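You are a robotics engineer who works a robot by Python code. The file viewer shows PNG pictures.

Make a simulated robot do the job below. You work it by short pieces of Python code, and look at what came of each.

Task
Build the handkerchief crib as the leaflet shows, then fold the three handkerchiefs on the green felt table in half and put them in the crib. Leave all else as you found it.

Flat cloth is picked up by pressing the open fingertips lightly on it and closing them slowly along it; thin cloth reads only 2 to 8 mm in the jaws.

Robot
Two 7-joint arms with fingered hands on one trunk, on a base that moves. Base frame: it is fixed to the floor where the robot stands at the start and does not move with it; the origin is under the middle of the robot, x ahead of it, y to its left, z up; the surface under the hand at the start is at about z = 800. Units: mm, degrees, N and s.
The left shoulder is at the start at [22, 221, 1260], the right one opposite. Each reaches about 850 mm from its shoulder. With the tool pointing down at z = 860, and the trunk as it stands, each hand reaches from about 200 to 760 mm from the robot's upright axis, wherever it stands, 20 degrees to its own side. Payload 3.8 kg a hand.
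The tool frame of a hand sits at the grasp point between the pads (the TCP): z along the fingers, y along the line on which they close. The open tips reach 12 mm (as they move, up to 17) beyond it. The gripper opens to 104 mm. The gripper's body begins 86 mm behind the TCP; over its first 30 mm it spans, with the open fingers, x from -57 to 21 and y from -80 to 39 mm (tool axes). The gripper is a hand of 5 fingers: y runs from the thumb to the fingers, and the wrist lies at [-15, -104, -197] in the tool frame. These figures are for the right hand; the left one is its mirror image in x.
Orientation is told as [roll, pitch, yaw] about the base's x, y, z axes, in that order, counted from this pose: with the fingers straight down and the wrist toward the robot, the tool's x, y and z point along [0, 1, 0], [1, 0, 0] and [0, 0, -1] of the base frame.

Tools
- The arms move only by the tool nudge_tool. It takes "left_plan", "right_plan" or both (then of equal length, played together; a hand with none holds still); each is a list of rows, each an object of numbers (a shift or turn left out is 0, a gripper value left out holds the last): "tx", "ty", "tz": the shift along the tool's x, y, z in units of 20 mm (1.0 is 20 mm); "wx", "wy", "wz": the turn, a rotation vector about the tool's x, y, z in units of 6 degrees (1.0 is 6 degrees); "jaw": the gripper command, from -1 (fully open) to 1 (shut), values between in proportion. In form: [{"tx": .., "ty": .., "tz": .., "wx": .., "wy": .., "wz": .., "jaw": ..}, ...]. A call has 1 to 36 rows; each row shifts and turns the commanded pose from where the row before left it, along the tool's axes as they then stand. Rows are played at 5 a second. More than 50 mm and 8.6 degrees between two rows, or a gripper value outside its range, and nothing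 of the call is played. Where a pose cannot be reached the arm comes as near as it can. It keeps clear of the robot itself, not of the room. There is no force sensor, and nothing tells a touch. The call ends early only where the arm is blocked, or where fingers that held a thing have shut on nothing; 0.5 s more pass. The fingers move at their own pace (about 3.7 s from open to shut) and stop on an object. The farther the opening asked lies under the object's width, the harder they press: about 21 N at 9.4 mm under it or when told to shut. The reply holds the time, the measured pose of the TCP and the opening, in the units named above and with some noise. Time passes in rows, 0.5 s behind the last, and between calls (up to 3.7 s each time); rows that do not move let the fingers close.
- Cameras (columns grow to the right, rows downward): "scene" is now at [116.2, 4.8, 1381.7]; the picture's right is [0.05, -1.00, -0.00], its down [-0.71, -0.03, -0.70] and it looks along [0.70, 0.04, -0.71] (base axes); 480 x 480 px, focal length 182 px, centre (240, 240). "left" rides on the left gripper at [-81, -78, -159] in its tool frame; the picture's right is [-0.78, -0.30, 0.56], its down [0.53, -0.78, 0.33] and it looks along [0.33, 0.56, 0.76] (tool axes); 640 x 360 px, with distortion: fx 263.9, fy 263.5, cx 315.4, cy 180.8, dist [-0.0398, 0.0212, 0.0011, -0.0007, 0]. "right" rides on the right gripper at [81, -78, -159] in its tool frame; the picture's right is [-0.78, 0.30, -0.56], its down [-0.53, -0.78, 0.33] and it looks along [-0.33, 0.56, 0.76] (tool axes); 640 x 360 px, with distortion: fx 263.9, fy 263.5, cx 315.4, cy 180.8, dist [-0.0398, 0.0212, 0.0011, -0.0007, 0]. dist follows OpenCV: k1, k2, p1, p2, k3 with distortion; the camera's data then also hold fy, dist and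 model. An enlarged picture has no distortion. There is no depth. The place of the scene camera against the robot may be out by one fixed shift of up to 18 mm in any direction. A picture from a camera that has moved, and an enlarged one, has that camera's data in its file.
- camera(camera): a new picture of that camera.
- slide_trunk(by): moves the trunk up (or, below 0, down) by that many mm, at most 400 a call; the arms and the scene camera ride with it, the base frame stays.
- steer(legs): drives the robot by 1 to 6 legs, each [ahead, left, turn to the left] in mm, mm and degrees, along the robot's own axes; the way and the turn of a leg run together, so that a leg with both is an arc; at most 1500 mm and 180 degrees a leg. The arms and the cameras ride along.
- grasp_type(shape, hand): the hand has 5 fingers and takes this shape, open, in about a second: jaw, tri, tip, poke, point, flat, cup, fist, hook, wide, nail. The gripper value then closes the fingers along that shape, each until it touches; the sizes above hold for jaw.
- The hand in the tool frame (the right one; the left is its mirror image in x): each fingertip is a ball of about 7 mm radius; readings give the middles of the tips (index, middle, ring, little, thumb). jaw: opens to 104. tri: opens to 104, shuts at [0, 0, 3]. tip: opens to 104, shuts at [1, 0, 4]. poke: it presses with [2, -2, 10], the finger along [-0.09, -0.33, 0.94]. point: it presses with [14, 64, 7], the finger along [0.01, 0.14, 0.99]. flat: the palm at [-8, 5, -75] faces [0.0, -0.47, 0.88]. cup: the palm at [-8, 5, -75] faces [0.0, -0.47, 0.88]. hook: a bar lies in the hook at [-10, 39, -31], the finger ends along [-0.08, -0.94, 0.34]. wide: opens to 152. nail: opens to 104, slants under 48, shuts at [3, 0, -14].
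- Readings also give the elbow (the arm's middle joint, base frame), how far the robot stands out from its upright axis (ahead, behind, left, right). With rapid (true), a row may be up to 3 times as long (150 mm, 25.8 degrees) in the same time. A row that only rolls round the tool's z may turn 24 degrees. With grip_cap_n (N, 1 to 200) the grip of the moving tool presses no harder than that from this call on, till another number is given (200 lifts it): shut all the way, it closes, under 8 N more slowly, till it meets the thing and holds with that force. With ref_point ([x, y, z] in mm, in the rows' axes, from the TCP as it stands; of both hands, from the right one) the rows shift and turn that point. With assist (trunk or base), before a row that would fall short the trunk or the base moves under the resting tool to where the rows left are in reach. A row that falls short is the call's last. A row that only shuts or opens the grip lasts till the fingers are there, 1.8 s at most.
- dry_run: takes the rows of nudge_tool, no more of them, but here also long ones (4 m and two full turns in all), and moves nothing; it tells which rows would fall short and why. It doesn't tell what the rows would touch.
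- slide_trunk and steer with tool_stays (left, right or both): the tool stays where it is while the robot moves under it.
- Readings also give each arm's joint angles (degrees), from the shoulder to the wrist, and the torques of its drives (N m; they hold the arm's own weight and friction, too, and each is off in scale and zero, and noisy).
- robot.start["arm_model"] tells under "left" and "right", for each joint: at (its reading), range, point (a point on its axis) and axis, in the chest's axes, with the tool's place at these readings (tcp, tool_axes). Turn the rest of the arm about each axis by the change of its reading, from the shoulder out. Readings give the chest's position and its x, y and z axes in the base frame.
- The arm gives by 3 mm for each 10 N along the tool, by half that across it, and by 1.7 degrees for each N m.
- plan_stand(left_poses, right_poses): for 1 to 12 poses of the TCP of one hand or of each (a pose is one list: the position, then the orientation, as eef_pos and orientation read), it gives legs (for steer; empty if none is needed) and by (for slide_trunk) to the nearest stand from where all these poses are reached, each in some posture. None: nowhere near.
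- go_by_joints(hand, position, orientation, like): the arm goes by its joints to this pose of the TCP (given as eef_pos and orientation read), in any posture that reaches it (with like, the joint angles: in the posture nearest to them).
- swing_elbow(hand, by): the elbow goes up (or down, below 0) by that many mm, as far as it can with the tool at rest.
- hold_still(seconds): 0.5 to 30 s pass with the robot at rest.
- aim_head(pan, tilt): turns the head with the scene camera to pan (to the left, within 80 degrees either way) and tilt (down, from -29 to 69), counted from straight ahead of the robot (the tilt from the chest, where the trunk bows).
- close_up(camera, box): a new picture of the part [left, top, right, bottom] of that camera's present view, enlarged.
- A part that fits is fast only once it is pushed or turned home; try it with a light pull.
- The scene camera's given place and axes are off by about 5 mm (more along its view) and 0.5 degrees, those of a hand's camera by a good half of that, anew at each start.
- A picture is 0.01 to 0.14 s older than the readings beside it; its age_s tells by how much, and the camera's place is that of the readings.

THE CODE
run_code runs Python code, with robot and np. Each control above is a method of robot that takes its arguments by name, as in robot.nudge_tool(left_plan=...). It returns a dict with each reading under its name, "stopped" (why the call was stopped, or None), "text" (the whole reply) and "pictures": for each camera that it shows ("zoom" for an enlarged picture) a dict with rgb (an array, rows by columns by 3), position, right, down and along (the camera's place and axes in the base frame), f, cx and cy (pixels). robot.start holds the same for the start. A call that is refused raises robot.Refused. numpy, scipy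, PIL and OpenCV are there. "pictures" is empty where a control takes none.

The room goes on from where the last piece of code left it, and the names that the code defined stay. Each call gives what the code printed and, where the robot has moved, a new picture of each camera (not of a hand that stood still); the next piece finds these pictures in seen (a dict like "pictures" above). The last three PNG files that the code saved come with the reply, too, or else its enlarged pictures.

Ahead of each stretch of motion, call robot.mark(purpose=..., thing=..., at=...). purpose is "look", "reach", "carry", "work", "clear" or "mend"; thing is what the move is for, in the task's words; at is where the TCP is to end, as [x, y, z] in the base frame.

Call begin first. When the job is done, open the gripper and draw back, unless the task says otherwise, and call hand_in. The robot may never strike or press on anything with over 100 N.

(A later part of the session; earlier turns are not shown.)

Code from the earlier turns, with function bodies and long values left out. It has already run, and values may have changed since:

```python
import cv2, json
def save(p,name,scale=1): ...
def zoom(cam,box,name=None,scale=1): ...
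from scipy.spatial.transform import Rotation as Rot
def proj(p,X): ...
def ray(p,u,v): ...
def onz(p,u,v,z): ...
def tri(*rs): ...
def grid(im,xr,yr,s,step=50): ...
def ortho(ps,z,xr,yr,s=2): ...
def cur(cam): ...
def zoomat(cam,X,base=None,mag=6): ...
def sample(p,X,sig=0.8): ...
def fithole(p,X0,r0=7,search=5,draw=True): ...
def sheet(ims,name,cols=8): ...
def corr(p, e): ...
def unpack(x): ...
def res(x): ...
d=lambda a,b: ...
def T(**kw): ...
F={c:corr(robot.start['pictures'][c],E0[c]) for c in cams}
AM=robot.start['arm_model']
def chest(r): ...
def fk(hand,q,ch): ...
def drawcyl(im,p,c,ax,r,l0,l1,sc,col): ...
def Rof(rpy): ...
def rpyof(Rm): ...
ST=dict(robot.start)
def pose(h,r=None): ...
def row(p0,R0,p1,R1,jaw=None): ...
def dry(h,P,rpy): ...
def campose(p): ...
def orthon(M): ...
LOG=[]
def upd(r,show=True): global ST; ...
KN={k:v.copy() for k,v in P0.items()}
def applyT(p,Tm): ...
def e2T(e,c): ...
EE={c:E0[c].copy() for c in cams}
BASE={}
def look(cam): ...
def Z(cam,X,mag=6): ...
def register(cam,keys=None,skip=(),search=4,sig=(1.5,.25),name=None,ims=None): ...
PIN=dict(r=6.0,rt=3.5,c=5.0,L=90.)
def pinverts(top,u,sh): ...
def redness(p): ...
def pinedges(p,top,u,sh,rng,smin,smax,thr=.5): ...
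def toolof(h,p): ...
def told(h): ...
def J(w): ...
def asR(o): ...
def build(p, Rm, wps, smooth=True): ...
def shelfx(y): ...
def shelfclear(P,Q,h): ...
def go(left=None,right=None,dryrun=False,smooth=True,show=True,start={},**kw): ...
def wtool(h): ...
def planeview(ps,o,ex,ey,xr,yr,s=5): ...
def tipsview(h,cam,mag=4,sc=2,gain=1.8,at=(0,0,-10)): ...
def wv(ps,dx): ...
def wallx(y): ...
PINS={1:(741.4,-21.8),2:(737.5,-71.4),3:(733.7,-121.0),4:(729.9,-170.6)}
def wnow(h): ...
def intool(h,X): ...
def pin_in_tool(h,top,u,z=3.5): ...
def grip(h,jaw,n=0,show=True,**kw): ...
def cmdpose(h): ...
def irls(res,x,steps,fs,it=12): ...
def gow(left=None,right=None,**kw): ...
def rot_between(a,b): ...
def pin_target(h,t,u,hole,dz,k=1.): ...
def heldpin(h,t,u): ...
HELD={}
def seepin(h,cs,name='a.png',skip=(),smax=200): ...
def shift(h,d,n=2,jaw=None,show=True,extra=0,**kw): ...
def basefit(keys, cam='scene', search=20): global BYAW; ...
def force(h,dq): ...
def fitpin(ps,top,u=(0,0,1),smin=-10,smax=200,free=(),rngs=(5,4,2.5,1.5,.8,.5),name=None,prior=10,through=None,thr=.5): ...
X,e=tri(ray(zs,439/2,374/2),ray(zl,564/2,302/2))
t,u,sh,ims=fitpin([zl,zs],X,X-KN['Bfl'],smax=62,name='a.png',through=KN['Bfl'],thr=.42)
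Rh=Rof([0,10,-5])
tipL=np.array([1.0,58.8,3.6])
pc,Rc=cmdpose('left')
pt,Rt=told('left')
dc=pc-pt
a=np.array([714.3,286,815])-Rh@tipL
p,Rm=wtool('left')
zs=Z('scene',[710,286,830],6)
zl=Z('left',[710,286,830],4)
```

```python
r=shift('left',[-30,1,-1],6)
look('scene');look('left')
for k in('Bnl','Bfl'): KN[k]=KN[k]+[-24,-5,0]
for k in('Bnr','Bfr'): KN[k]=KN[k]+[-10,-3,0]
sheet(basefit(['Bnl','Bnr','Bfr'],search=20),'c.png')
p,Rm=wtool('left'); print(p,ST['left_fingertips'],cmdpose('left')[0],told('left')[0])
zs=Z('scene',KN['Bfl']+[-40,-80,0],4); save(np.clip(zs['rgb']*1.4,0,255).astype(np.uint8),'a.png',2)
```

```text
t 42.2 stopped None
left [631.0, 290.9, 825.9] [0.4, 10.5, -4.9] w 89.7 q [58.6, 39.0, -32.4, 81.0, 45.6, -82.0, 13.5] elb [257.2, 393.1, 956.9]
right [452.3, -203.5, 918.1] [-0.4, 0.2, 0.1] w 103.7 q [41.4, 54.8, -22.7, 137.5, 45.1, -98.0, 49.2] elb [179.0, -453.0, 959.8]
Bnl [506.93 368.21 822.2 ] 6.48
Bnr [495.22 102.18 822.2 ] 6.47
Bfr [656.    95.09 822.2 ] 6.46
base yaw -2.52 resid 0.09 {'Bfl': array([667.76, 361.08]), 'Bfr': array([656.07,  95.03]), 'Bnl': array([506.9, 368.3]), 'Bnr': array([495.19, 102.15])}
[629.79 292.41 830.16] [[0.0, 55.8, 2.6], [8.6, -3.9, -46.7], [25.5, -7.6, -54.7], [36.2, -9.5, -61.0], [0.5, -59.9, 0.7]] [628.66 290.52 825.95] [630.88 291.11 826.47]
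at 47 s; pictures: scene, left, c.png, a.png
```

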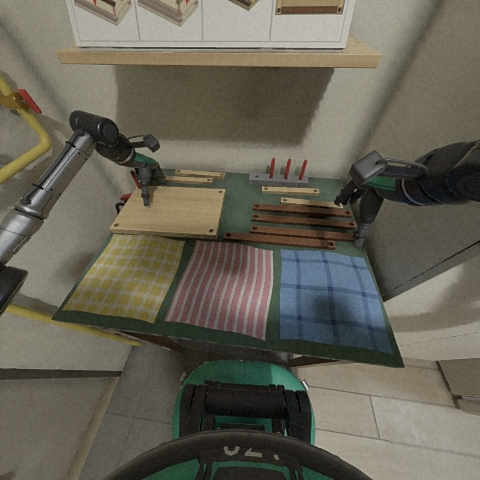

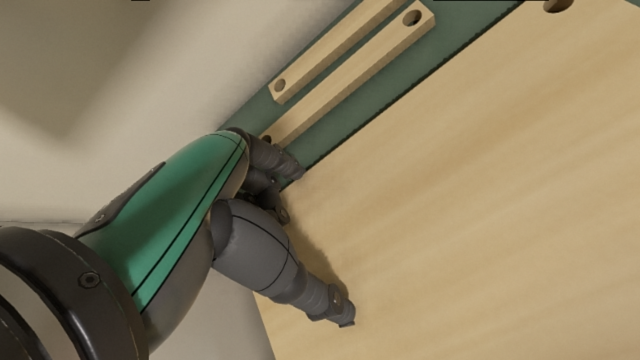

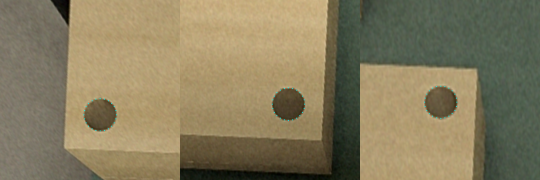

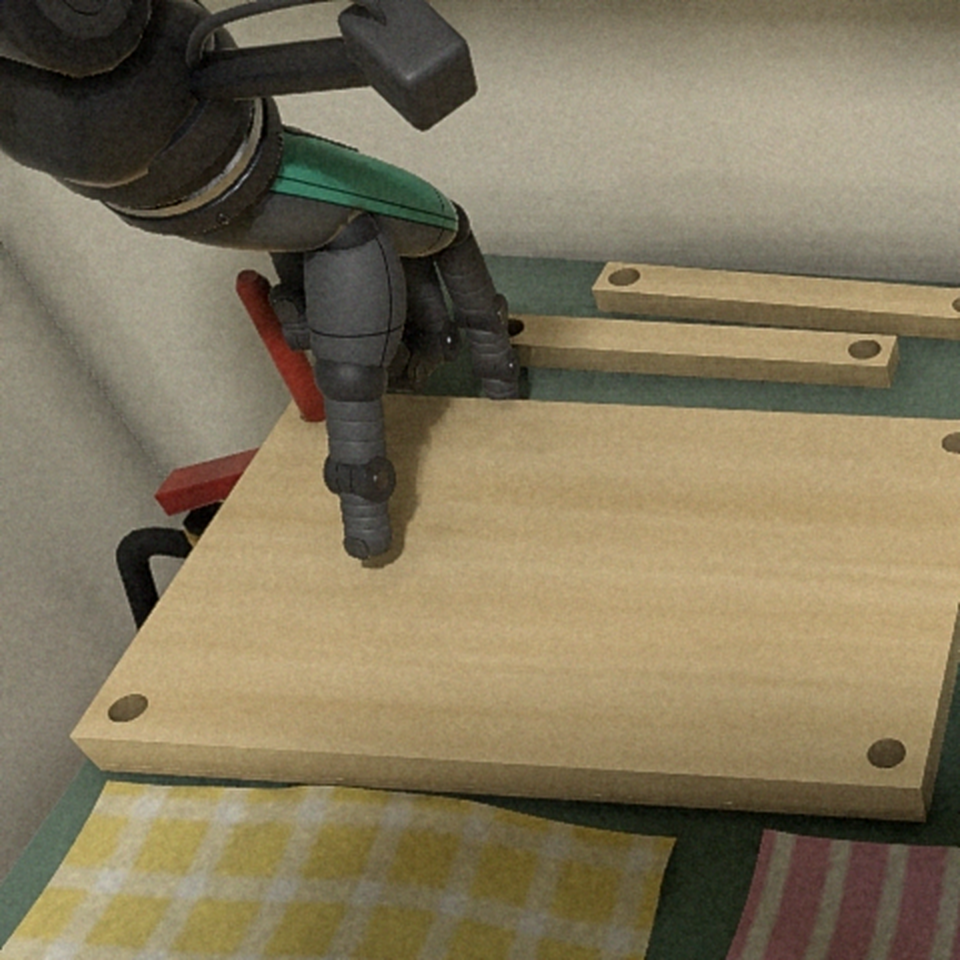

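```python
robot.mark(purpose='reach',thing='second pin of the crib',at=[734,-75,868])
p,Rm=told('left')
r=go(left=[(p+[7,-3,22],Rof([0,7,-5]),2),([650,235,880],Rof([0,-2,-4.5]),3)],show=False)
r=upd(robot.grasp_type(shape='jaw',hand='left'),False)
Rg=Rof([0,-16,-4.3]); tg=np.r_[PINS[2],865]-Rg@[3.3,1.8,3.5]
pre=tg+[0,32,1]-[.4,3.8,.3]
r=go(left=[([668,120,880],Rof([0,-10,-4.5]),6,J(24)),([704,30,874],Rof([0,-16,-4.5]),6,J(24)),(pre,Rof([0,-16,-4.5]),4,J(24))])
EE['left']=np.array([1.05,2.65,-.13,.11,0,.46])
register('left',skip=('Bfl','Bnl','Bnr')); register('scene',skip=('Bfl','L2b','S1b'))
print(wtool('left')[0],tg,ST['left_fingertips'])
X=KN['Bfl']+[0,0,70]
t,u,sh,ims=fitpin([Z('scene',X-[0,0,35])],X,smax=62,name='a.png',through=KN['Bfl'],thr=.42,prior=3)
```

```text
left rows 17 shelf clearance 33.5
t 54.2 stopped None
left [734.8, -45.5, 867.9] [0.3, -15.8, -4.6] w 25.4 q [72.4, -2.4, -49.5, 57.0, 7.9, -61.8, 42.9] elb [329.8, 186.0, 975.9]
right [451.9, -203.6, 918.3] [-0.3, 0.1, 0.1] w 103.7 q [41.3, 54.8, -22.8, 137.4, 45.0, -97.9, 49.2] elb [178.1, -453.0, 960.1]
left E [0.99 2.54 0.67 0.06 0.04 0.43] ['S2a', 'S3b', 'S4a', 'S4b'] [0.06 0.19 0.08 0.04]
drop Bnr 1.17
drop Bfr 0.88
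scene E [10.9   2.84 -3.74  0.1  -0.41 -0.33] ['L1a', 'L1b', 'L2a', 'L3a', 'L3b', 'L4a', 'L4b', 'S1a', 'S2a', 'S2b', 'S4a'] [0.05 0.07 0.01 0.02 0.08 0.02 0.12 0.02 0.03 0.06 0.02]
[735.   -41.69 868.56] [734.57 -74.49 867.87] [[-5.3, 19.8, 4.2], [11.3, 19.6, 4.3], [26.5, 20.5, -0.2], [42.3, 21.5, -11.6], [1.3, -19.7, 3.3]]
pin top [666.51 362.95 892.07] bot [668.12 360.57 807.31] lean [-1.08  1.61] {} n [127] med 0.463
at 54 s; pictures: scene, left, a.png
```

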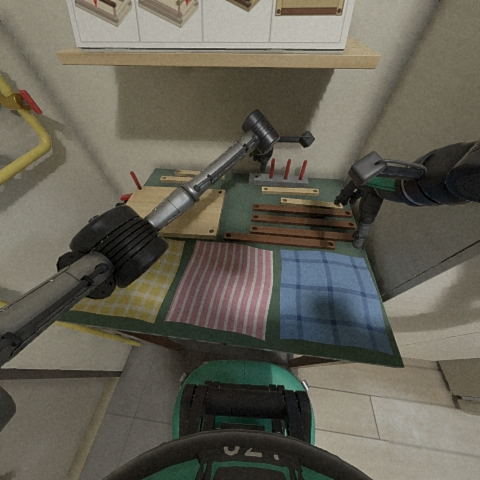

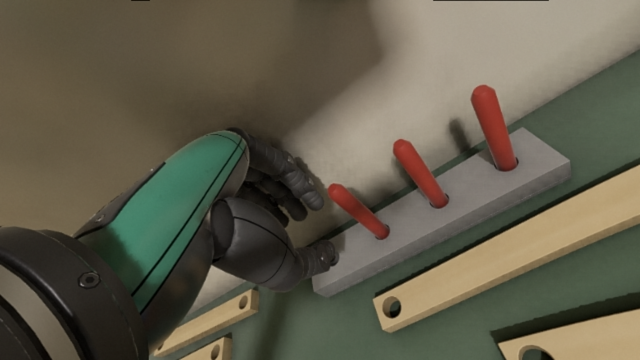

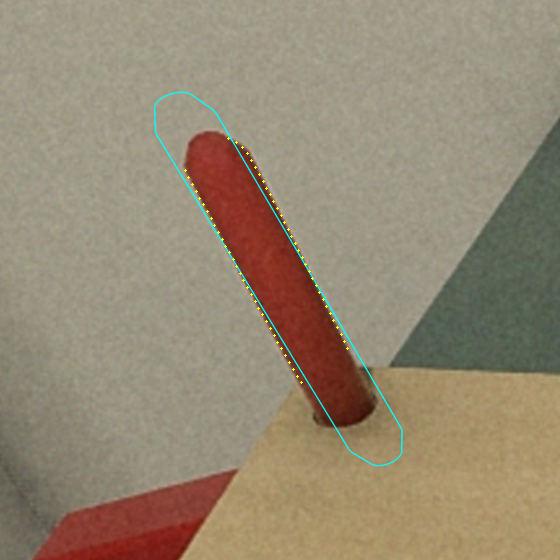

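```python
for k in('Bnl','Bnr','Bfr'): pass
r=gow(left=[(tg+[0,-.3,0],Rg,3)],show=False)
register('left',skip=('Bfl','Bnl','Bnr'))
print(pin_in_tool('left',np.r_[PINS[2],890.7],[0,0,1]))
pp=pin_in_tool('left',np.r_[PINS[2],890.7],[0,0,1])[0]
if abs(pp[0]-3.3)<1.3 and abs(pp[1]-1.8)<2:
    r=grip('left',1,grip_cap_n=5); print(ST['left_fingertips'])
look('left'); X=np.r_[PINS[2],890.7]
save(np.clip(Z('left',X-[0,0,30],4)['rgb']*1.5,0,255).astype(np.uint8),'a.png',2)
```

```text
left E [ 1.68  3.21  0.17  0.13 -0.07  0.57] ['S2a', 'S2b', 'S4b'] [0.01 0.01 0.01]
(array([3.02, 0.19, 3.5 ]), np.float64(26.32371996456445))
t 57.2 stopped None
left [734.6, -79.1, 866.9] [-0.2, -16.3, -4.5] w 3.5 q [78.0, -5.4, -58.8, 50.1, 12.6, -59.0, 50.0] elb [336.9, 169.0, 1001.0]
right [451.9, -203.7, 918.3] [-0.3, 0.1, 0.1] w 103.7 q [41.2, 54.9, -22.8, 137.4, 44.9, -97.8, 49.2] elb [178.1, -452.9, 960.8]
[[-5.7, 8.2, 3.7], [10.6, 7.1, 3.8], [27.5, 1.9, 0.0], [42.0, 3.7, -12.6], [0.2, -11.6, 2.4]]
at 57 s; pictures: scene, left, a.png
```

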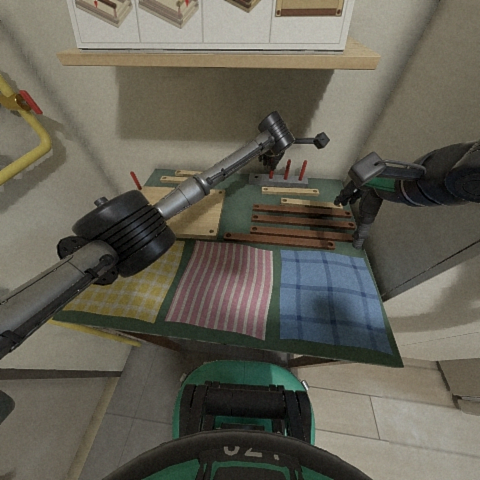

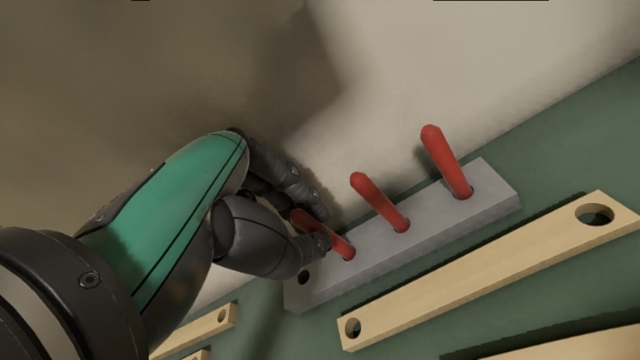

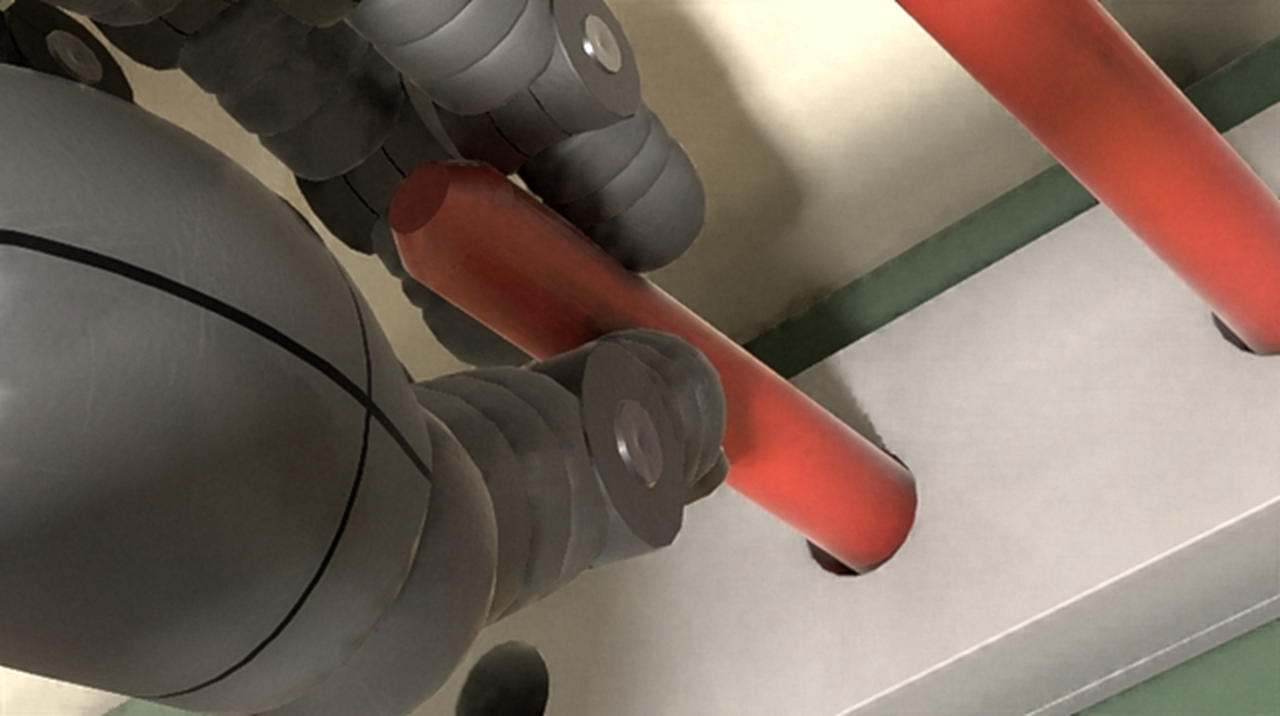

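```python
pw,Rw=wnow('left'); heldpin('left',np.r_[PINS[2],890.7],np.array([0,0,1.])); off=pw-np.r_[PINS[2],890.7]
p,Rm=told('left')
tg=KN['Bnl']+[-1,0,10+84.8]+off-[-.5,1.0,1.5]
robot.mark(purpose='carry',thing='second pin into the base',at=list(tg-[0,0,25]))
RgR=Rof([0,-16,-4.4])
r=go(left=[(p+[0,0,26],None,3),(p+[-20,28,35],None,2),(tg+[18,-35,8],None,12),(tg,None,2)],
     right=[(None,None,4,J(24)),([600,-208,895],Rof([0,-10,-3]),8,J(24)),([712,-207,870],RgR,7,J(24))])
register('scene',skip=('Bfl','Bnl','Bnr','Bfr')); basefit(['Bnl','Bnr','Bfr'],search=4)
EE['left']=np.array([0,.7,1.1,-.05,-.08,.3])
register('left',skip=('Bfl',),search=6,sig=(2,.3),name='b.png')
t,u=seepin('left',[],name=None) if False else (None,None)
p,Rm=wtool('left'); t=p+Rm@HELD['left'][0]; u=Rm@HELD['left'][1]
t,u,sh,ims=fitpin([Z('left',t-u*50,3),Z('scene',t-u*50)],t,u,name='a.png',thr=.45); heldpin('left',t,u); print(HELD['left'],t-u*PIN['L']-KN['Bnl'])
```

```text
left rows 20 shelf clearance 26.7
right rows 20 shelf clearance 51.0
t 60.2 stopped stopped in row 9 (right hand): the arm was blocked; the commanded pose is now the measured one
left [690.2, -5.1, 903.7] [-0.4, -16.8, -4.6] w 3.1 q [76.4, 15.6, -62.1, 81.0, 20.5, -70.1, 53.3] elb [333.0, 274.0, 992.1]
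right [485.0, -195.5, 913.6] [-0.6, -3.2, -0.2] w 23.4 q [44.3, 50.9, -27.4, 132.7, 38.5, -95.1, 47.6] elb [192.8, -440.0, 951.0]
time: 60.2
left_eef_pos: [690.2, -5.1, 903.7]
left_orientation: [-0.4, -16.8, -4.6]
left_gripper_width: 3.1
left_shape: jaw
left_fingertips: [[-5.5, 7.2, 4.6], [10.6, 7.1, 3.8], [27.4, 0.5, -0.3], [43.0, 2.8, -11.6], [0.2, -11.6, 2.4]]
left_joint angles: [76.4, 15.6, -62.1, 81.0, 20.5, -70.1, 53.3]
left_joint torques: [18.01, -2.2, 5.73, 3.84, -0.79, 0.83, -0.09]
left_elbow: [333.0, 274.0, 992.1]
right_eef_pos: [485.0, -195.5, 913.6]
right_orientation: [-0.6, -3.2, -0.2]
right_gripper_width: 23.4
right_shape: jaw
right_fingertips: [[5.9, 18.9, 4.7], [-11.3, 19.5, 3.8], [-27.8, 20.2, -0.2], [-42.7, 21.7, -11.7], [0.0, -20.6, 3.1]]
right_joint angles: [44.3, 50.9, -27.4, 132.7, 38.5, -95.1, 47.6]
right_joint torques: [9.1, 4.95, 8.56, 2.22, -0.68, 0.54, -0.13]
right_elbow: [192.8, -440.0, 951.0]
left joints allow a turn about the tool's z of: [100.0, -80.0]
right joints allow a turn about the tool's z of: [110.0, -220.0]
trunk travel left (down, up): [-183.0, 274.0]
robot x, y, heading: [-1.6, -4.3, 0.1]
stands out: [730.0, 320.0, 350.0, 520.0]
chest position: [26.3, -0.2, 1107.5]
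chest axes: [[0.9807, -0.0012, -0.1954], [0.0012, 1.0, 0.0001], [0.1954, -0.0003, 0.9807]]
head pan, tilt: [2.8, 42.9]
stopped in row 9 (right hand): the arm was blocked; the commanded pose is now the measured one
scene E [11.12  2.95 -3.87  0.08 -0.41 -0.33] ['L1a', 'L1b', 'L2a', 'L2b', 'L3a', 'L3b', 'L4a', 'S1a', 'S2a', 'S2b', 'S3b', 'S4b'] [0.02 0.05 0.02 0.13 0.03 0.05 0.03 0.02 0.04 0.05 0.08 0.01]
Bnl [503.84 367.35 822.2 ] 6.43
Bnr [493.68 101.26 822.2 ] 6.47
Bfr [654.52  95.03 822.2 ] 6.47
base yaw -2.19 resid 0.07 {'Bfl': array([664.72, 361.13]), 'Bfr': array([654.56,  95.01]), 'Bnl': array([503.83, 367.42]), 'Bnr': array([493.64, 101.21])}
code5:35: RuntimeWarning: divide by zero encountered in divide
  k=v.argmax(1); w=np.sqrt(np.clip(v.max(1),0,None)); w=np.clip(w/np.median(w),0,1)*((k>0)&(k<len(rs)-1))
code5:35: RuntimeWarning: invalid value encountered in divide
  k=v.argmax(1); w=np.sqrt(np.clip(v.max(1),0,None)); w=np.clip(w/np.median(w),0,1)*((k>0)&(k<len(rs)-1))
Traceback (most recent call last):
  File "code44", line 11, in <module>
    register('left',skip=('Bfl',),search=6,sig=(2,.3),name='b.png')
    ~~~~~~~~^^^^^^^^^^^^^^^^^^^^^^^^^^^^^^^^^^^^^^^^^^^^^^^^^^^^^^^
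  File "code13", line 24, in register
    Xf,r,im=fithole(z,X,r0,search=search); ok=abs(r-r0)<.2
            ~~~~~~~^^^^^^^^^^^^^^^^^^^^^^
  File "code5", line 37, in fithole
    q=least_squares(lambda q:w*(np.hypot(px-q[0],py-q[1])-q[2]),[cx,cy,r],loss='cauchy',f_scale=1.2).x
      ~~~~~~~~~~~~~^^^^^^^^^^^^^^^^^^^^^^^^^^^^^^^^^^^^^^^^^^^^^^^^^^^^^^^^^^^^^^^^^^^^^^^^^^^^^^^^^
ValueError: Residuals are not finite in the initial point.
at 60 s; pictures: scene, right, left, 725_zoom.png, 726_zoom.png, 727_zoom.png
```

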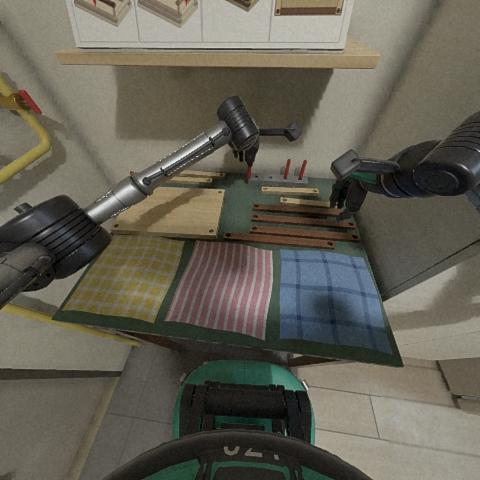

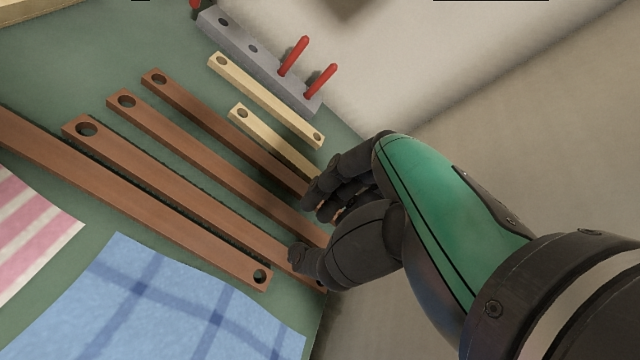

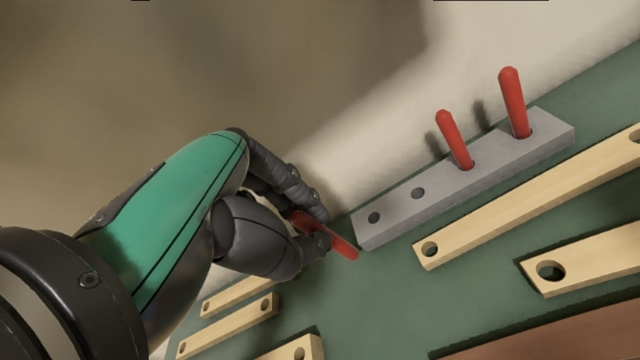

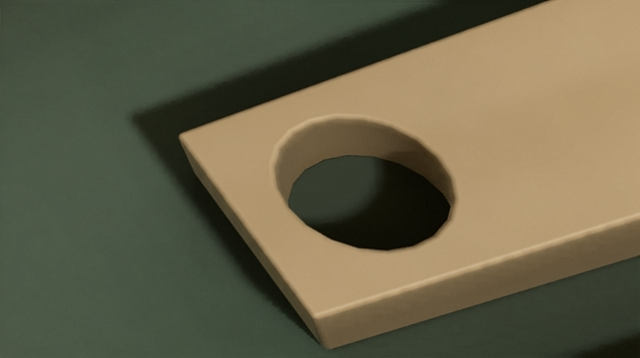

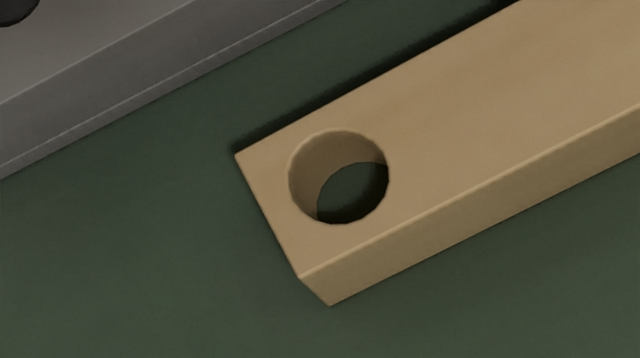

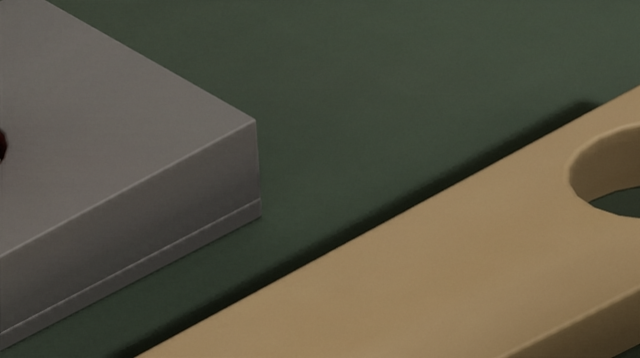

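```python
look('scene'); look('right')
a=corr(zoom('scene',[330,130,480,400],'a.png',2),EE['scene'])
b=corr(zoom('scene',[350,220,480,350],'b.png',2),EE['scene'])
c=corr(zoom('right',[280,0,640,360],'c.png',2),EE['right'])
p,Rt,pts,axs=fk('right',ST['right_joint angles'],chest(ST)); print(pts)
```

```text
[[  65.21 -152.35 1100.  ]
 [  65.13 -221.35 1100.  ]
 [  95.13 -289.4  1053.66]
 [ 192.97 -439.57  951.01]
 [ 267.29 -373.06  995.14]
 [ 369.44 -208.21 1105.32]
 [ 405.   -208.79 1063.36]]
at 60 s; pictures: a.png, b.png, c.png
```

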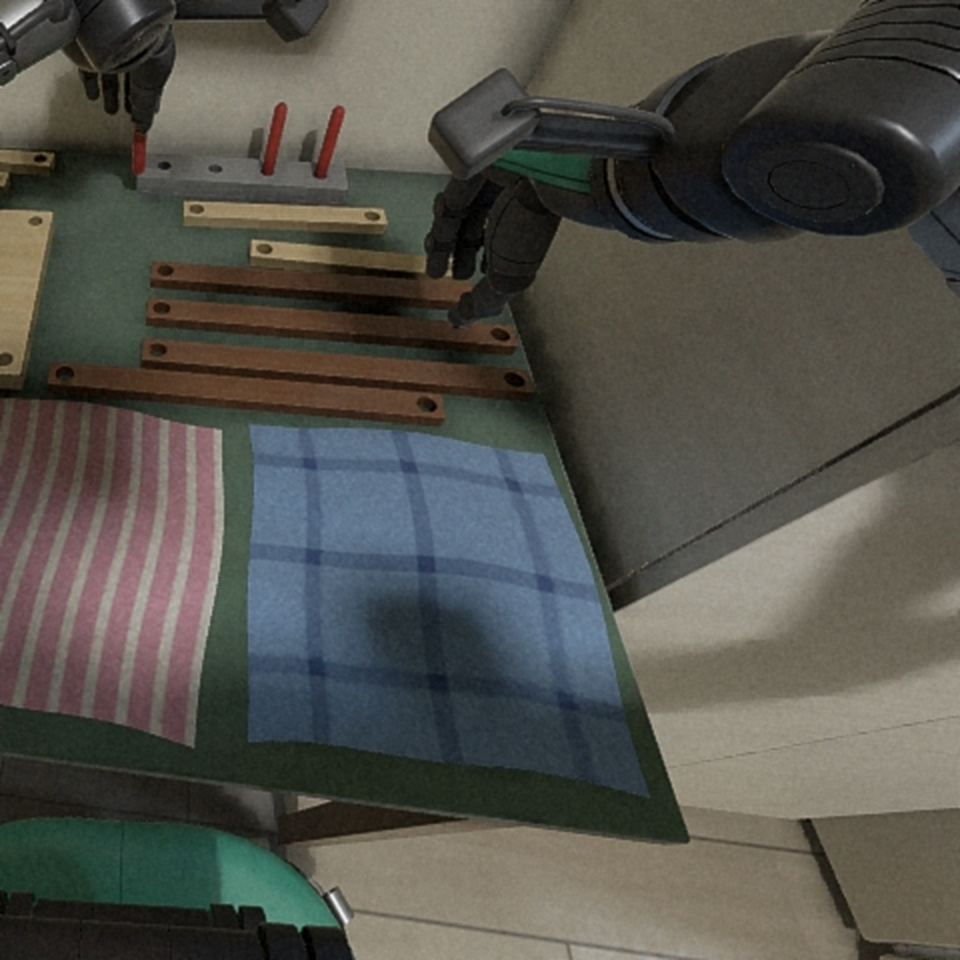

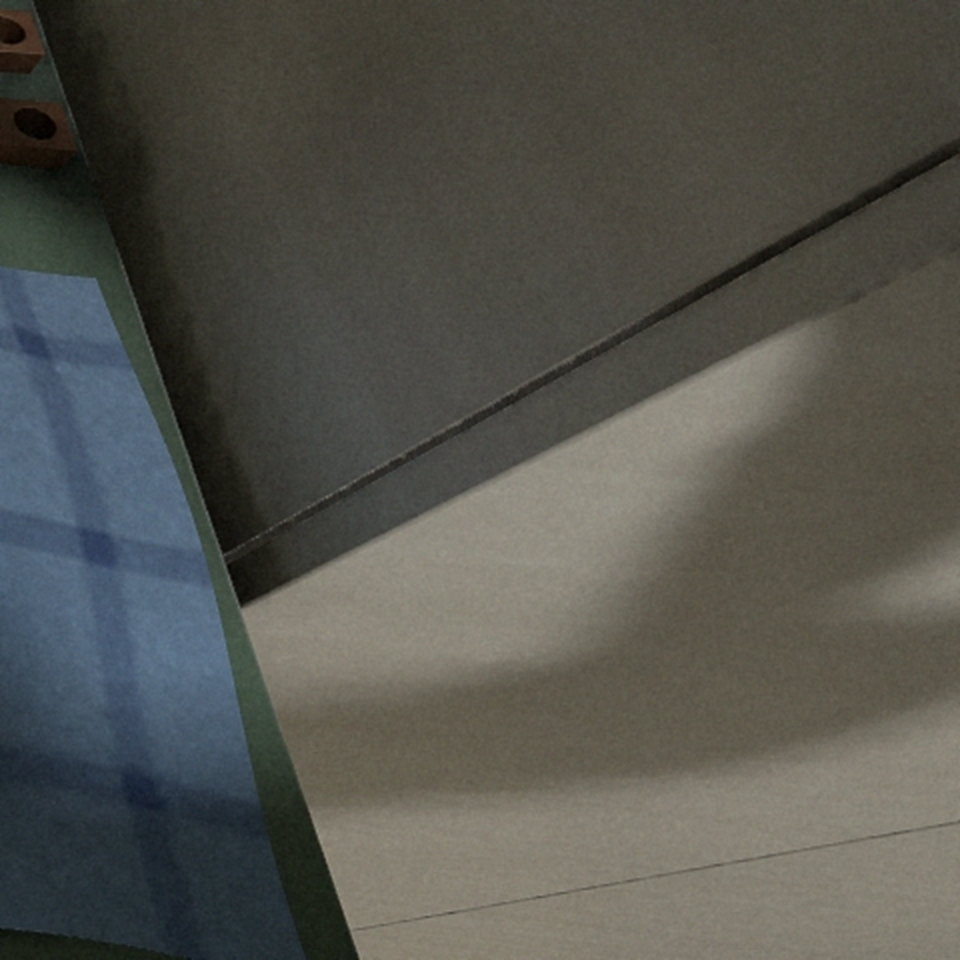

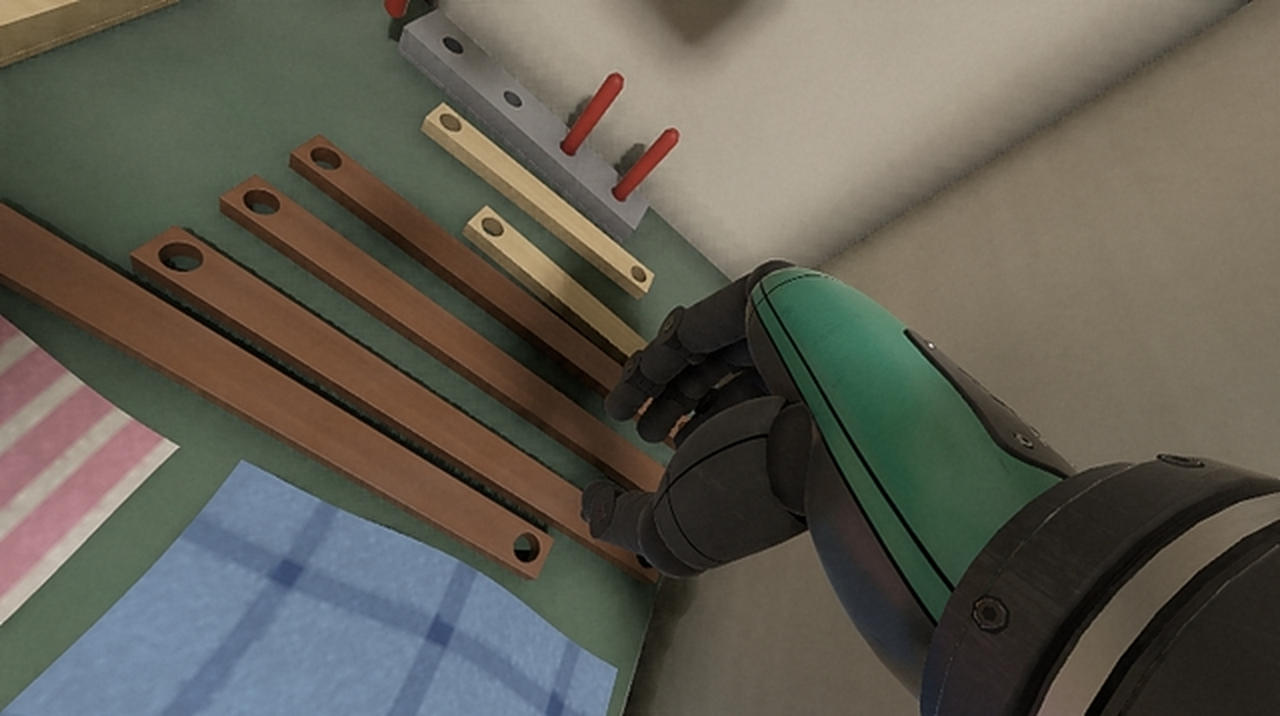

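```python
def az(p,u,v):
    o,d=ray(p,u,v); return o[:2],d[:2]/np.linalg.norm(d[:2])
def inter(a,b):
    s=np.linalg.solve(np.array([a[1],-b[1]]).T,b[0]-a[0]); return a[0]+s[0]*a[1]
# start view: zoom box [300,120,480,420] -> 300 px square, shown at 960
z0=dict(F['scene']); 
def s0(u,v): return (180+u/3.2,120+v/3.2)
im=F['scene']['rgb']; 
e0=[az(z0,*s0(535,684)),az(z0,*s0(905,375))]; e1=[az(b,243/2,606/2),az(b,800/2,325/2)]
print(e0,e1); print([inter(x,y) for x in e0 for y in e1])
print('floor line',onz(z0,*s0(567,842),0),onz(z0,*s0(775,874),0),onz(a,700/2,808/2,0),onz(a,800/2,820/2,0))
# corner with the back wall
for p,uv in((a,(570/2,10/2)),(a,(530/2,75/2)),(c,(1250/2,5/2)),(c,(830/2,262/2))):
    o,d=ray(p,*uv); s=(790+.076*o[1]-o[0])/(d[0]-.076*d[1]); print('wall corner',o+s*d)
print('left wall',onz(z0,147,378,0),onz(z0,125,410,0))
```

```text
[(array([126.65,   8.09]), array([ 0.55, -0.84])), (array([126.65,   8.09]), array([ 0.54, -0.84]))] [(array([188.12,   7.45]), array([ 0.42, -0.91])), (array([188.12,   7.45]), array([ 0.42, -0.91]))]
[array([ 333.79, -310.05]), array([ 332.16, -307.55]), array([ 334.86, -312.39]), array([ 333.21, -309.85])]
floor line [ 324.9  -680.27    0.  ] [  294.44 -1037.26     0.  ] [ 298.91 -896.24    0.  ] [  289.27 -1040.64     0.  ]
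wall corner [ 763.95 -342.82  957.16]
wall corner [ 764.29 -338.32  903.37]
wall corner [ 763.94 -342.93 1126.91]
wall corner [ 763.83 -344.4   880.87]
left wall [294.61 587.81   0.  ] [148.98 651.85   0.  ]
at 60 s; pictures: none, as the robot has not moved
```

```python
def fithole_safe(z,X,r0,search):
    try: return fithole0(z,X,r0,search=search)
    except Exception: return np.array(X,float),0.,np.zeros((180,180,3),np.uint8)
if 'fithole0' not in globals(): fithole0=fithole
def fithole(p,X0,r0=7,search=5,draw=True):
    with np.errstate(all='ignore'): return fithole_safe(p,X0,r0,search)
def jac(h,q,ch):
    p,Rt,pts,axs=fk(h,q,ch); return p,Rt,pts,axs,np.vstack([np.array([np.cross(a,p-c) for a,c in zip(axs,pts)]).T,axs.T*200])
def track(h,q,ch,P,Q,W=None,kn=0.):
    q=np.array(q,float); rg=np.array(AM[h]['range']); out=[q.copy()]; W=np.ones(7) if W is None else W
    p0,R0,_,_=fk(h,q,ch); dp=p0-P[0]; dR=Q[0].as_matrix().T@R0
    for i in range(1,len(P)):
        for it in range(4):
            p,Rt,pts,axs,Jm=jac(h,q,ch); e=np.r_[P[i]+dp-p,200*Rot.from_matrix(Q[i].as_matrix()@dR@Rt.T).as_rotvec()]
            if it==0: e=e*.5
            Jw=Jm*W; dq=W*(Jw.T@np.linalg.solve(Jw@Jw.T+25*np.eye(6),e)); q=np.clip(q+np.degrees(dq),rg[:,0],rg[:,1])
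        out.append(q.copy())
    return np.array(out)
for h in('left',):
    for i in range(1,len(LOG)):
        a_,b_=LOG[i-1],LOG[i]
        if np.linalg.norm(np.array(a_[h+'_eef_pos'])-b_[h+'_eef_pos'])<30: continue
        rows,P,Q=build(*pose(h,a_),[(b_[h+'_eef_pos'],b_[h+'_orientation'])]); qs=track(h,a_[h+'_joint angles'],chest(a_),P,Q)
        print(i,b_[h+'_eef_pos'],'elbow pred',fk(h,qs[-1],chest(a_))[2][3],b_[h+'_elbow'],'dq',qs[-1]-b_[h+'_joint angles'])
```

```text
1 [706.5, 39.6, 876.6] elbow pred [306.26 251.92 935.22] [310.1, 259.9, 941.9] dq [-1.64 -1.91  3.3  -0.01 -2.2  -0.49 -2.44]
2 [737.7, -29.0, 868.1] elbow pred [327.43 194.18 970.43] [327.0, 193.2, 968.9] dq [ 0.26  0.15 -0.74 -0.21  0.44  0.17  0.44]
4 [690.2, 350.2, 892.4] elbow pred [223.97 424.65 959.79] [223.9, 421.9, 957.1] dq [ 0.56  0.85 -1.27  0.    0.69  0.57  0.66]
11 [650.7, 355.2, 860.0] elbow pred [192.85 438.89 951.12] [193.0, 438.8, 950.0] dq [ 0.13  0.09 -0.19 -0.04 -0.05  0.12  0.07]
16 [633.1, 291.4, 829.7] elbow pred [243.94 400.33 951.23] [244.1, 402.9, 953.1] dq [-0.49 -0.58  1.01 -0.11 -0.75 -0.38 -0.44]
19 [649.1, 233.9, 879.5] elbow pred [261.2  385.41 953.4 ] [259.9, 387.0, 955.9] dq [-0.27 -0.41  0.86  0.22 -0.43 -0.6  -0.41]
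21 [734.8, -45.5, 867.9] elbow pred [330.99 188.12 979.3 ] [329.8, 186.0, 975.9] dq [ 0.6   0.42 -1.37 -0.23  1.16  0.24  0.79]
22 [735.1, -79.1, 867.2] elbow pred [329.94 158.78 987.99] [337.1, 167.8, 1001.0] dq [-3.57 -2.43  8.3   0.12 -6.69 -0.62 -4.51]
24 [690.2, -5.1, 903.7] elbow pred [326.78 262.48 972.95] [333.0, 274.0, 992.1] dq [-4.51 -2.69  6.46  0.05 -4.35 -1.34 -4.53]
at 60 s; pictures: none, as the robot has not moved
```

```python
print('valve',tri(ray(F['scene'],98,188),ray(corr(BASE['scene'],EE['scene']),27,103)), 'pipe bend',tri(ray(F['scene'],66,160),ray(corr(BASE['scene'],EE['scene']),2,88)))
ca,sa=np.cos(np.radians(-4.35)),np.sin(np.radians(-4.35))
def room(X): # room-aligned coordinates
    X=np.atleast_2d(X); return np.c_[X[:,0]*ca+X[:,1]*sa,-X[:,0]*sa+X[:,1]*ca,X[:,2]]
cb=room([331,-309,0])[0]; t0=room([209,-282,0])[0]; t1=room([262,410,0])[0]; s0_=room([558,-185,0])[0]; s1_=room([598,345,0])[0]; wl=room([363,640,0])[0]
BOX={'cupboard':([cb[0],-2000,0],[2000,cb[1],2000]),'table':([t0[0],t0[1],770],[900,t1[1],802.3]),'shelf':([s0_[0],s0_[1],1128],[900,s1_[1],1500]),'leftwall':([-500,wl[1]-70,0],[2000,2000,2000])}
def spheres(h,q,ch):
    p,Rt,pts,axs=fk(h,q,ch); sx=1 if h=='left' else -1; S=[]
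    for s in np.linspace(0,1,5): S.append(('upper',pts[1]+(pts[3]-pts[1])*s,50))
    S.append(('elbow',pts[3],62))
    for s in(.5,1): S.append(('fore',pts[3]+(pts[4]-pts[3])*s,42))
    for s in np.linspace(.12,.9,8): S.append(('fore',pts[4]+(pts[5]-pts[4])*s,33))
    for s in(-14,14): S.append(('wrist',pts[5]+axs[5]*s,32))
    for n,loc,r in(('flange',[15*sx,-71,-153],42),('cam',[-81*sx,-78,-159],24),('hand',[36*sx,10,-95],25),('hand',[36*sx,-30,-110],25),('hand',[44*sx,35,-45],12)): S.append((n,p+Rt@np.array(loc,float),r))
    return S
def clearance(h,qs,ch):
    out={}
    for i,q in enumerate(qs):
        S=spheres(h,q,ch); X=room(np.array([s[1] for s in S])); r=np.array([s[2] for s in S])
        for k,(lo,hi) in BOX.items():
            d=np.linalg.norm(np.maximum(np.maximum(np.array(lo)-X,X-np.array(hi)),0),axis=1)-r; j=d.argmin()
            if k not in out or d[j]<out[k][0]: out[k]=(round(float(d[j])),S[j][0],i)
    return out
def swivel(h,q,ch,by):
    q=np.array(q,float); p0,R0,pts,_=fk(h,q,ch); z0=pts[3][2]
    for it in range(400):
        p,Rt,pts,axs,Jm=jac(h,q,ch); n=np.linalg.svd(Jm)[2][-1]; dz=(fk(h,q+n*.5,ch)[2][3]-pts[3])[2]; rem=z0+by-pts[3][2]
        if abs(rem)<1 or abs(dz)<.03: break
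        q=q+n*.5*np.sign(dz*rem); p,Rt,pts,axs,Jm=jac(h,q,ch); q=q+np.degrees(np.linalg.pinv(Jm)@np.r_[p0-p,200*Rot.from_matrix(R0@Rt.T).as_rotvec()])
    return q
def sim(h,wps,q=None,ch=None,show=True):
    ch=ch or chest(ST); q=np.array(ST[h+'_joint angles'] if q is None else q,float); p,Rt,_,_=fk(h,q,ch)
    rows,P,Q=build(p,orthon(Rt),wps); qs=track(h,q,ch,P,Q); p,Rt,pts,_=fk(h,qs[-1],ch); c=clearance(h,qs,ch)
    if show: print(h,'end',p.round(),'elbow',pts[3].round(),'q',qs[-1].round(),c)
    return qs[-1],c
ch=chest(ST); qR=np.array(ST['right_joint angles']); print(clearance('right',[qR],ch))
for by in(0,-30,-60,-80):
    q=swivel('right',qR,ch,by); print('by',by,fk('right',q,ch)[2][3].round(),q.round(),clearance('right',[q],ch))
    q1,_=sim('right',[([530,-60,900],Rof([0,-8,-3])),([660,-60,895],RgR),([690,-205,875],RgR),([727,-175,868],RgR)],q)
```

```text
valve (array([ 700.88,  549.78, 1047.6 ]), array([2.34, 2.34])) pipe bend (array([1090.88, 1010.11,  985.06]), array([9.86, 9.86]))
{'cupboard': (-13, 'fore', 0), 'table': (147, 'hand', 0), 'shelf': (119, 'hand', 0), 'leftwall': (654, 'cam', 0)}
by 0 [ 193. -440.  951.] [ 44.  51. -27. 133.  38. -95.  48.] {'cupboard': (-13, 'fore', 0), 'table': (147, 'hand', 0), 'shelf': (119, 'hand', 0), 'leftwall': (654, 'cam', 0)}
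right end [ 727. -175.  868.] elbow [ 293. -339.  958.] q [ 65.  28. -46.  80.  19. -64.  42.] {'cupboard': (-42, 'fore', 17), 'table': (70, 'elbow', 7), 'shelf': (50, 'wrist', 13), 'leftwall': (502, 'cam', 11)}
by -30 [ 192. -417.  922.] [ 40.  44. -22. 133.  34. -99.  42.] {'cupboard': (-7, 'fore', 0), 'table': (119, 'elbow', 0), 'shelf': (119, 'hand', 0), 'leftwall': (654, 'cam', 0)}
right end [ 727. -175.  868.] elbow [ 290. -328.  945.] q [ 62.  25. -40.  80.  16. -65.  38.] {'cupboard': (-42, 'fore', 17), 'table': (49, 'elbow', 7), 'shelf': (51, 'wrist', 15), 'leftwall': (502, 'cam', 11)}
by -60 [ 192. -384.  891.] [  36.   36.  -16.  133.   28. -103.   35.] {'cupboard': (2, 'fore', 0), 'table': (75, 'elbow', 0), 'shelf': (119, 'hand', 0), 'leftwall': (654, 'cam', 0)}
right end [ 727. -175.  868.] elbow [ 287. -312.  931.] q [ 59.  21. -34.  80.  13. -66.  34.] {'cupboard': (-37, 'fore', 19), 'table': (25, 'elbow', 6), 'shelf': (52, 'wrist', 15), 'leftwall': (502, 'cam', 11)}
by -80 [ 191. -356.  871.] [  34.   29.  -13.  133.   23. -106.   29.] {'cupboard': (11, 'fore', 0), 'table': (41, 'elbow', 0), 'shelf': (119, 'hand', 0), 'leftwall': (654, 'cam', 0)}
right end [ 727. -175.  868.] elbow [ 284. -298.  921.] q [ 57.  18. -29.  80.  10. -67.  30.] {'cupboard': (-26, 'fore', 18), 'table': (9, 'elbow', 5), 'shelf': (52, 'wrist', 14), 'leftwall': (502, 'cam', 11)}
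at 60 s; pictures: none, as the robot has not moved
```

```python
for D in(100,130):
    print('=====',D); ch2=(ch[0]+[0,D,0],ch[1])
    qL,_=sim('left',[([600,250,900],None),([501,363,892],Rof([0,-16,-4.5]))],ch=ch2)
    for by in(0,-30):
        q=swivel('right',qR,ch2,by)
        q1,_=sim('right',[([690,-100,905],RgR),([715,-135,875],RgR),([727,-175,868],RgR)],q,ch2)
        q2,_=sim('right',[([727,-175,900],None),([651,98,895],None)],q1,ch2)
        q3,_=sim('right',[([730,-118,868],None),([490,104,895],None)],q2,ch2)
        q4,_=sim('right',[([548,-151,850],Rof([0,-3,-4.3])),([548,-151,811],None)],q3,ch2)
        q5,_=sim('right',[([548,-151,860],None),([660,228,904],None)],q4,ch2)
        q6,_=sim('right',[([503,-148,811],None),([478,-77,811],None),([499,234,904],None)],q5,ch2)
        q7,_=sim('right',[([623,-190,811],None)],q6,ch2)
        q8,_=sim('right',[([600,-100,880],Rof([0,0,30])),([560,98,904],Rof([0,0,88]))],q7,ch2)
```

```text
===== 100
left end [501. 363. 892.] elbow [ 106.  611. 1083.] q [ 51.  87. -49. 135.  37. -51.  61.] {'cupboard': (326, 'cam', 0), 'table': (118, 'elbow', 3), 'shelf': (37, 'wrist', 0), 'leftwall': (-62, 'elbow', 11)}
right end [ 727. -175.  868.] elbow [ 267. -278.  955.] q [ 60.  36. -36.  80.  27. -59.  30.] {'cupboard': (0, 'fore', 13), 'table': (81, 'elbow', 6), 'shelf': (31, 'wrist', 8), 'leftwall': (539, 'cam', 8)}
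right end [651.  98. 895.] elbow [ 309. -150.  940.] q [ 64.  10. -51.  89.   4. -84.  54.] {'cupboard': (-2, 'fore', 2), 'table': (75, 'elbow', 13), 'shelf': (30, 'wrist', 5), 'leftwall': (343, 'cam', 14)}
right end [490. 104. 895.] elbow [ 268. -179.  896.] q [  53.   16.  -58.  122.   -3. -106.   61.] {'cupboard': (14, 'elbow', 10), 'table': (32, 'elbow', 22), 'shelf': (51, 'wrist', 5), 'leftwall': (343, 'cam', 0)}
right end [ 548. -151.  811.] elbow [ 167. -338.  930.] q [ 35.  51. -28. 116.  31. -76.  43.] {'cupboard': (19, 'fore', 11), 'table': (31, 'elbow', 1), 'shelf': (117, 'wrist', 10), 'leftwall': (350, 'cam', 0)}
right end [660. 228. 904.] elbow [ 329.  -17. 1025.] q [ 82. -16. -52.  49.  13. -82.  54.] {'cupboard': (12, 'fore', 3), 'table': (43, 'hand', 0), 'shelf': (12, 'wrist', 18), 'leftwall': (213, 'cam', 18)}
right end [499. 234. 904.] elbow [304. -53. 943.] q [  65.   -9.  -59.   92.    6. -109.   64.] {'cupboard': (35, 'fore', 13), 'table': (28, 'elbow', 23), 'shelf': (12, 'wrist', 0), 'leftwall': (213, 'cam', 0)}
right end [ 623. -190.  811.] elbow [ 209. -317.  935.] q [ 46.  45. -30.  96.  34. -70.  31.] {'cupboard': (-18, 'fore', 18), 'table': (43, 'hand', 18), 'shelf': (93, 'wrist', 15), 'leftwall': (220, 'cam', 0)}
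right end [560.  98. 904.] elbow [ 324. -187.  979.] q [ 72.  17. -44.  78.  78. -88. -42.] {'cupboard': (-19, 'fore', 2), 'table': (43, 'hand', 0), 'shelf': (-8, 'wrist', 15), 'leftwall': (407, 'hand', 15)}
right end [ 727. -175.  868.] elbow [ 266. -265.  941.] q [ 57.  32. -30.  80.  24. -60.  26.] {'cupboard': (11, 'fore', 13), 'table': (59, 'elbow', 3), 'shelf': (32, 'wrist', 8), 'leftwall': (539, 'cam', 8)}
right end [651.  98. 895.] elbow [ 302. -138.  927.] q [ 61.   7. -47.  89.   1. -84.  50.] {'cupboard': (9, 'fore', 2), 'table': (62, 'elbow', 12), 'shelf': (30, 'wrist', 3), 'leftwall': (343, 'cam', 14)}
right end [490. 104. 895.] elbow [ 255. -166.  880.] q [  49.   13.  -55.  122.   -7. -105.   56.] {'cupboard': (25, 'elbow', 10), 'table': (16, 'elbow', 22), 'shelf': (52, 'wrist', 6), 'leftwall': (343, 'cam', 0)}
right end [ 548. -151.  811.] elbow [ 162. -317.  904.] q [ 30.  44. -21. 116.  27. -79.  37.] {'cupboard': (28, 'fore', 11), 'table': (15, 'elbow', 2), 'shelf': (118, 'wrist', 10), 'leftwall': (350, 'cam', 0)}
right end [660. 228. 904.] elbow [ 325.  -12. 1019.] q [ 80. -18. -48.  49.   9. -83.  52.] {'cupboard': (22, 'fore', 3), 'table': (43, 'hand', 0), 'shelf': (12, 'wrist', 18), 'leftwall': (213, 'cam', 18)}
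right end [499. 234. 904.] elbow [293. -43. 932.] q [  61.  -11.  -56.   92.    1. -109.   60.] {'cupboard': (47, 'fore', 14), 'table': (11, 'elbow', 22), 'shelf': (12, 'wrist', 0), 'leftwall': (213, 'cam', 0)}
right end [ 623. -190.  811.] elbow [ 207. -301.  916.] q [ 42.  40. -24.  96.  31. -73.  27.] {'cupboard': (-8, 'fore', 18), 'table': (31, 'elbow', 10), 'shelf': (94, 'wrist', 15), 'leftwall': (220, 'cam', 0)}
right end [560.  98. 904.] elbow [ 322. -178.  970.] q [ 70.  15. -40.  78.  74. -91. -43.] {'cupboard': (-9, 'fore', 2), 'table': (43, 'hand', 0), 'shelf': (-8, 'wrist', 15), 'leftwall': (407, 'hand', 15)}
===== 130
left end [501. 363. 892.] elbow [ 128.  635. 1058.] q [ 52.  80. -49. 136.  34. -58.  62.] {'cupboard': (356, 'cam', 0), 'table': (122, 'elbow', 2), 'shelf': (39, 'wrist', 0), 'leftwall': (-62, 'elbow', 9)}
right end [ 727. -175.  868.] elbow [ 260. -258.  957.] q [ 59.  38. -34.  78.  30. -57.  26.] {'cupboard': (18, 'fore', 13), 'table': (82, 'elbow', 5), 'shelf': (31, 'wrist', 8), 'leftwall': (524, 'cam', 0)}
right end [651.  98. 895.] elbow [ 302. -142.  934.] q [ 63.  14. -49.  93.   6. -83.  52.] {'cupboard': (16, 'fore', 2), 'table': (70, 'elbow', 13), 'shelf': (30, 'wrist', 3), 'leftwall': (343, 'cam', 14)}
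right end [490. 104. 895.] elbow [ 257. -175.  894.] q [  51.   21.  -55.  126.   -1. -104.   60.] {'cupboard': (32, 'elbow', 10), 'table': (30, 'elbow', 22), 'shelf': (52, 'wrist', 6), 'leftwall': (343, 'cam', 0)}
right end [ 548. -151.  811.] elbow [ 154. -321.  941.] q [ 32.  54. -25. 115.  34. -72.  40.] {'cupboard': (30, 'fore', 11), 'table': (30, 'elbow', 0), 'shelf': (117, 'wrist', 10), 'leftwall': (350, 'cam', 0)}
right end [660. 228. 904.] elbow [ 334.  -16. 1009.] q [ 79. -10. -52.  57.  14. -85.  53.] {'cupboard': (26, 'fore', 3), 'table': (43, 'hand', 0), 'shelf': (12, 'wrist', 18), 'leftwall': (213, 'cam', 18)}
right end [499. 234. 904.] elbow [304. -49. 935.] q [  64.   -3.  -58.   98.    8. -110.   63.] {'cupboard': (48, 'fore', 13), 'table': (31, 'elbow', 24), 'shelf': (12, 'wrist', 0), 'leftwall': (213, 'cam', 0)}
right end [ 623. -190.  811.] elbow [ 200. -298.  941.] q [ 44.  48. -28.  95.  37. -68.  28.] {'cupboard': (-4, 'fore', 18), 'table': (43, 'hand', 18), 'shelf': (93, 'wrist', 14), 'leftwall': (220, 'cam', 0)}
right end [560.  98. 904.] elbow [ 318. -176.  977.] q [ 71.  21. -42.  80.  79. -90. -44.] {'cupboard': (-6, 'fore', 2), 'table': (43, 'hand', 0), 'shelf': (-8, 'wrist', 15), 'leftwall': (407, 'hand', 15)}
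right end [ 727. -175.  868.] elbow [ 260. -245.  944.] q [ 57.  34. -28.  78.  27. -59.  23.] {'cupboard': (29, 'fore', 13), 'table': (59, 'elbow', 2), 'shelf': (32, 'wrist', 8), 'leftwall': (524, 'cam', 0)}
right end [651.  98. 895.] elbow [ 295. -129.  921.] q [ 59.  11. -45.  93.   2. -84.  48.] {'cupboard': (27, 'fore', 2), 'table': (57, 'elbow', 14), 'shelf': (31, 'wrist', 5), 'leftwall': (343, 'cam', 14)}
right end [490. 104. 895.] elbow [ 243. -160.  877.] q [  46.   18.  -51.  126.   -5. -104.   55.] {'cupboard': (43, 'elbow', 10), 'table': (13, 'elbow', 22), 'shelf': (52, 'wrist', 5), 'leftwall': (343, 'cam', 0)}
right end [ 548. -151.  811.] elbow [ 150. -300.  911.] q [ 28.  47. -17. 115.  31. -76.  34.] {'cupboard': (41, 'fore', 11), 'table': (13, 'elbow', 0), 'shelf': (118, 'flange', 10), 'leftwall': (350, 'cam', 0)}
right end [660. 228. 904.] elbow [ 329.   -9. 1002.] q [ 77. -12. -48.  57.   9. -85.  50.] {'cupboard': (35, 'fore', 3), 'table': (43, 'hand', 0), 'shelf': (12, 'wrist', 18), 'leftwall': (213, 'cam', 18)}
right end [499. 234. 904.] elbow [293. -38. 923.] q [  60.   -6.  -55.   98.    3. -110.   59.] {'cupboard': (60, 'fore', 13), 'table': (14, 'elbow', 23), 'shelf': (12, 'wrist', 0), 'leftwall': (213, 'cam', 0)}
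right end [ 623. -190.  811.] elbow [ 200. -282.  922.] q [ 41.  43. -21.  95.  34. -71.  24.] {'cupboard': (6, 'fore', 18), 'table': (31, 'elbow', 8), 'shelf': (94, 'wrist', 14), 'leftwall': (220, 'cam', 0)}
right end [560.  98. 904.] elbow [ 316. -167.  968.] q [ 69.  18. -38.  80.  76. -92. -44.] {'cupboard': (4, 'fore', 2), 'table': (43, 'hand', 0), 'shelf': (-9, 'wrist', 15), 'leftwall': (407, 'hand', 15)}
at 60 s; pictures: none, as the robot has not moved
```

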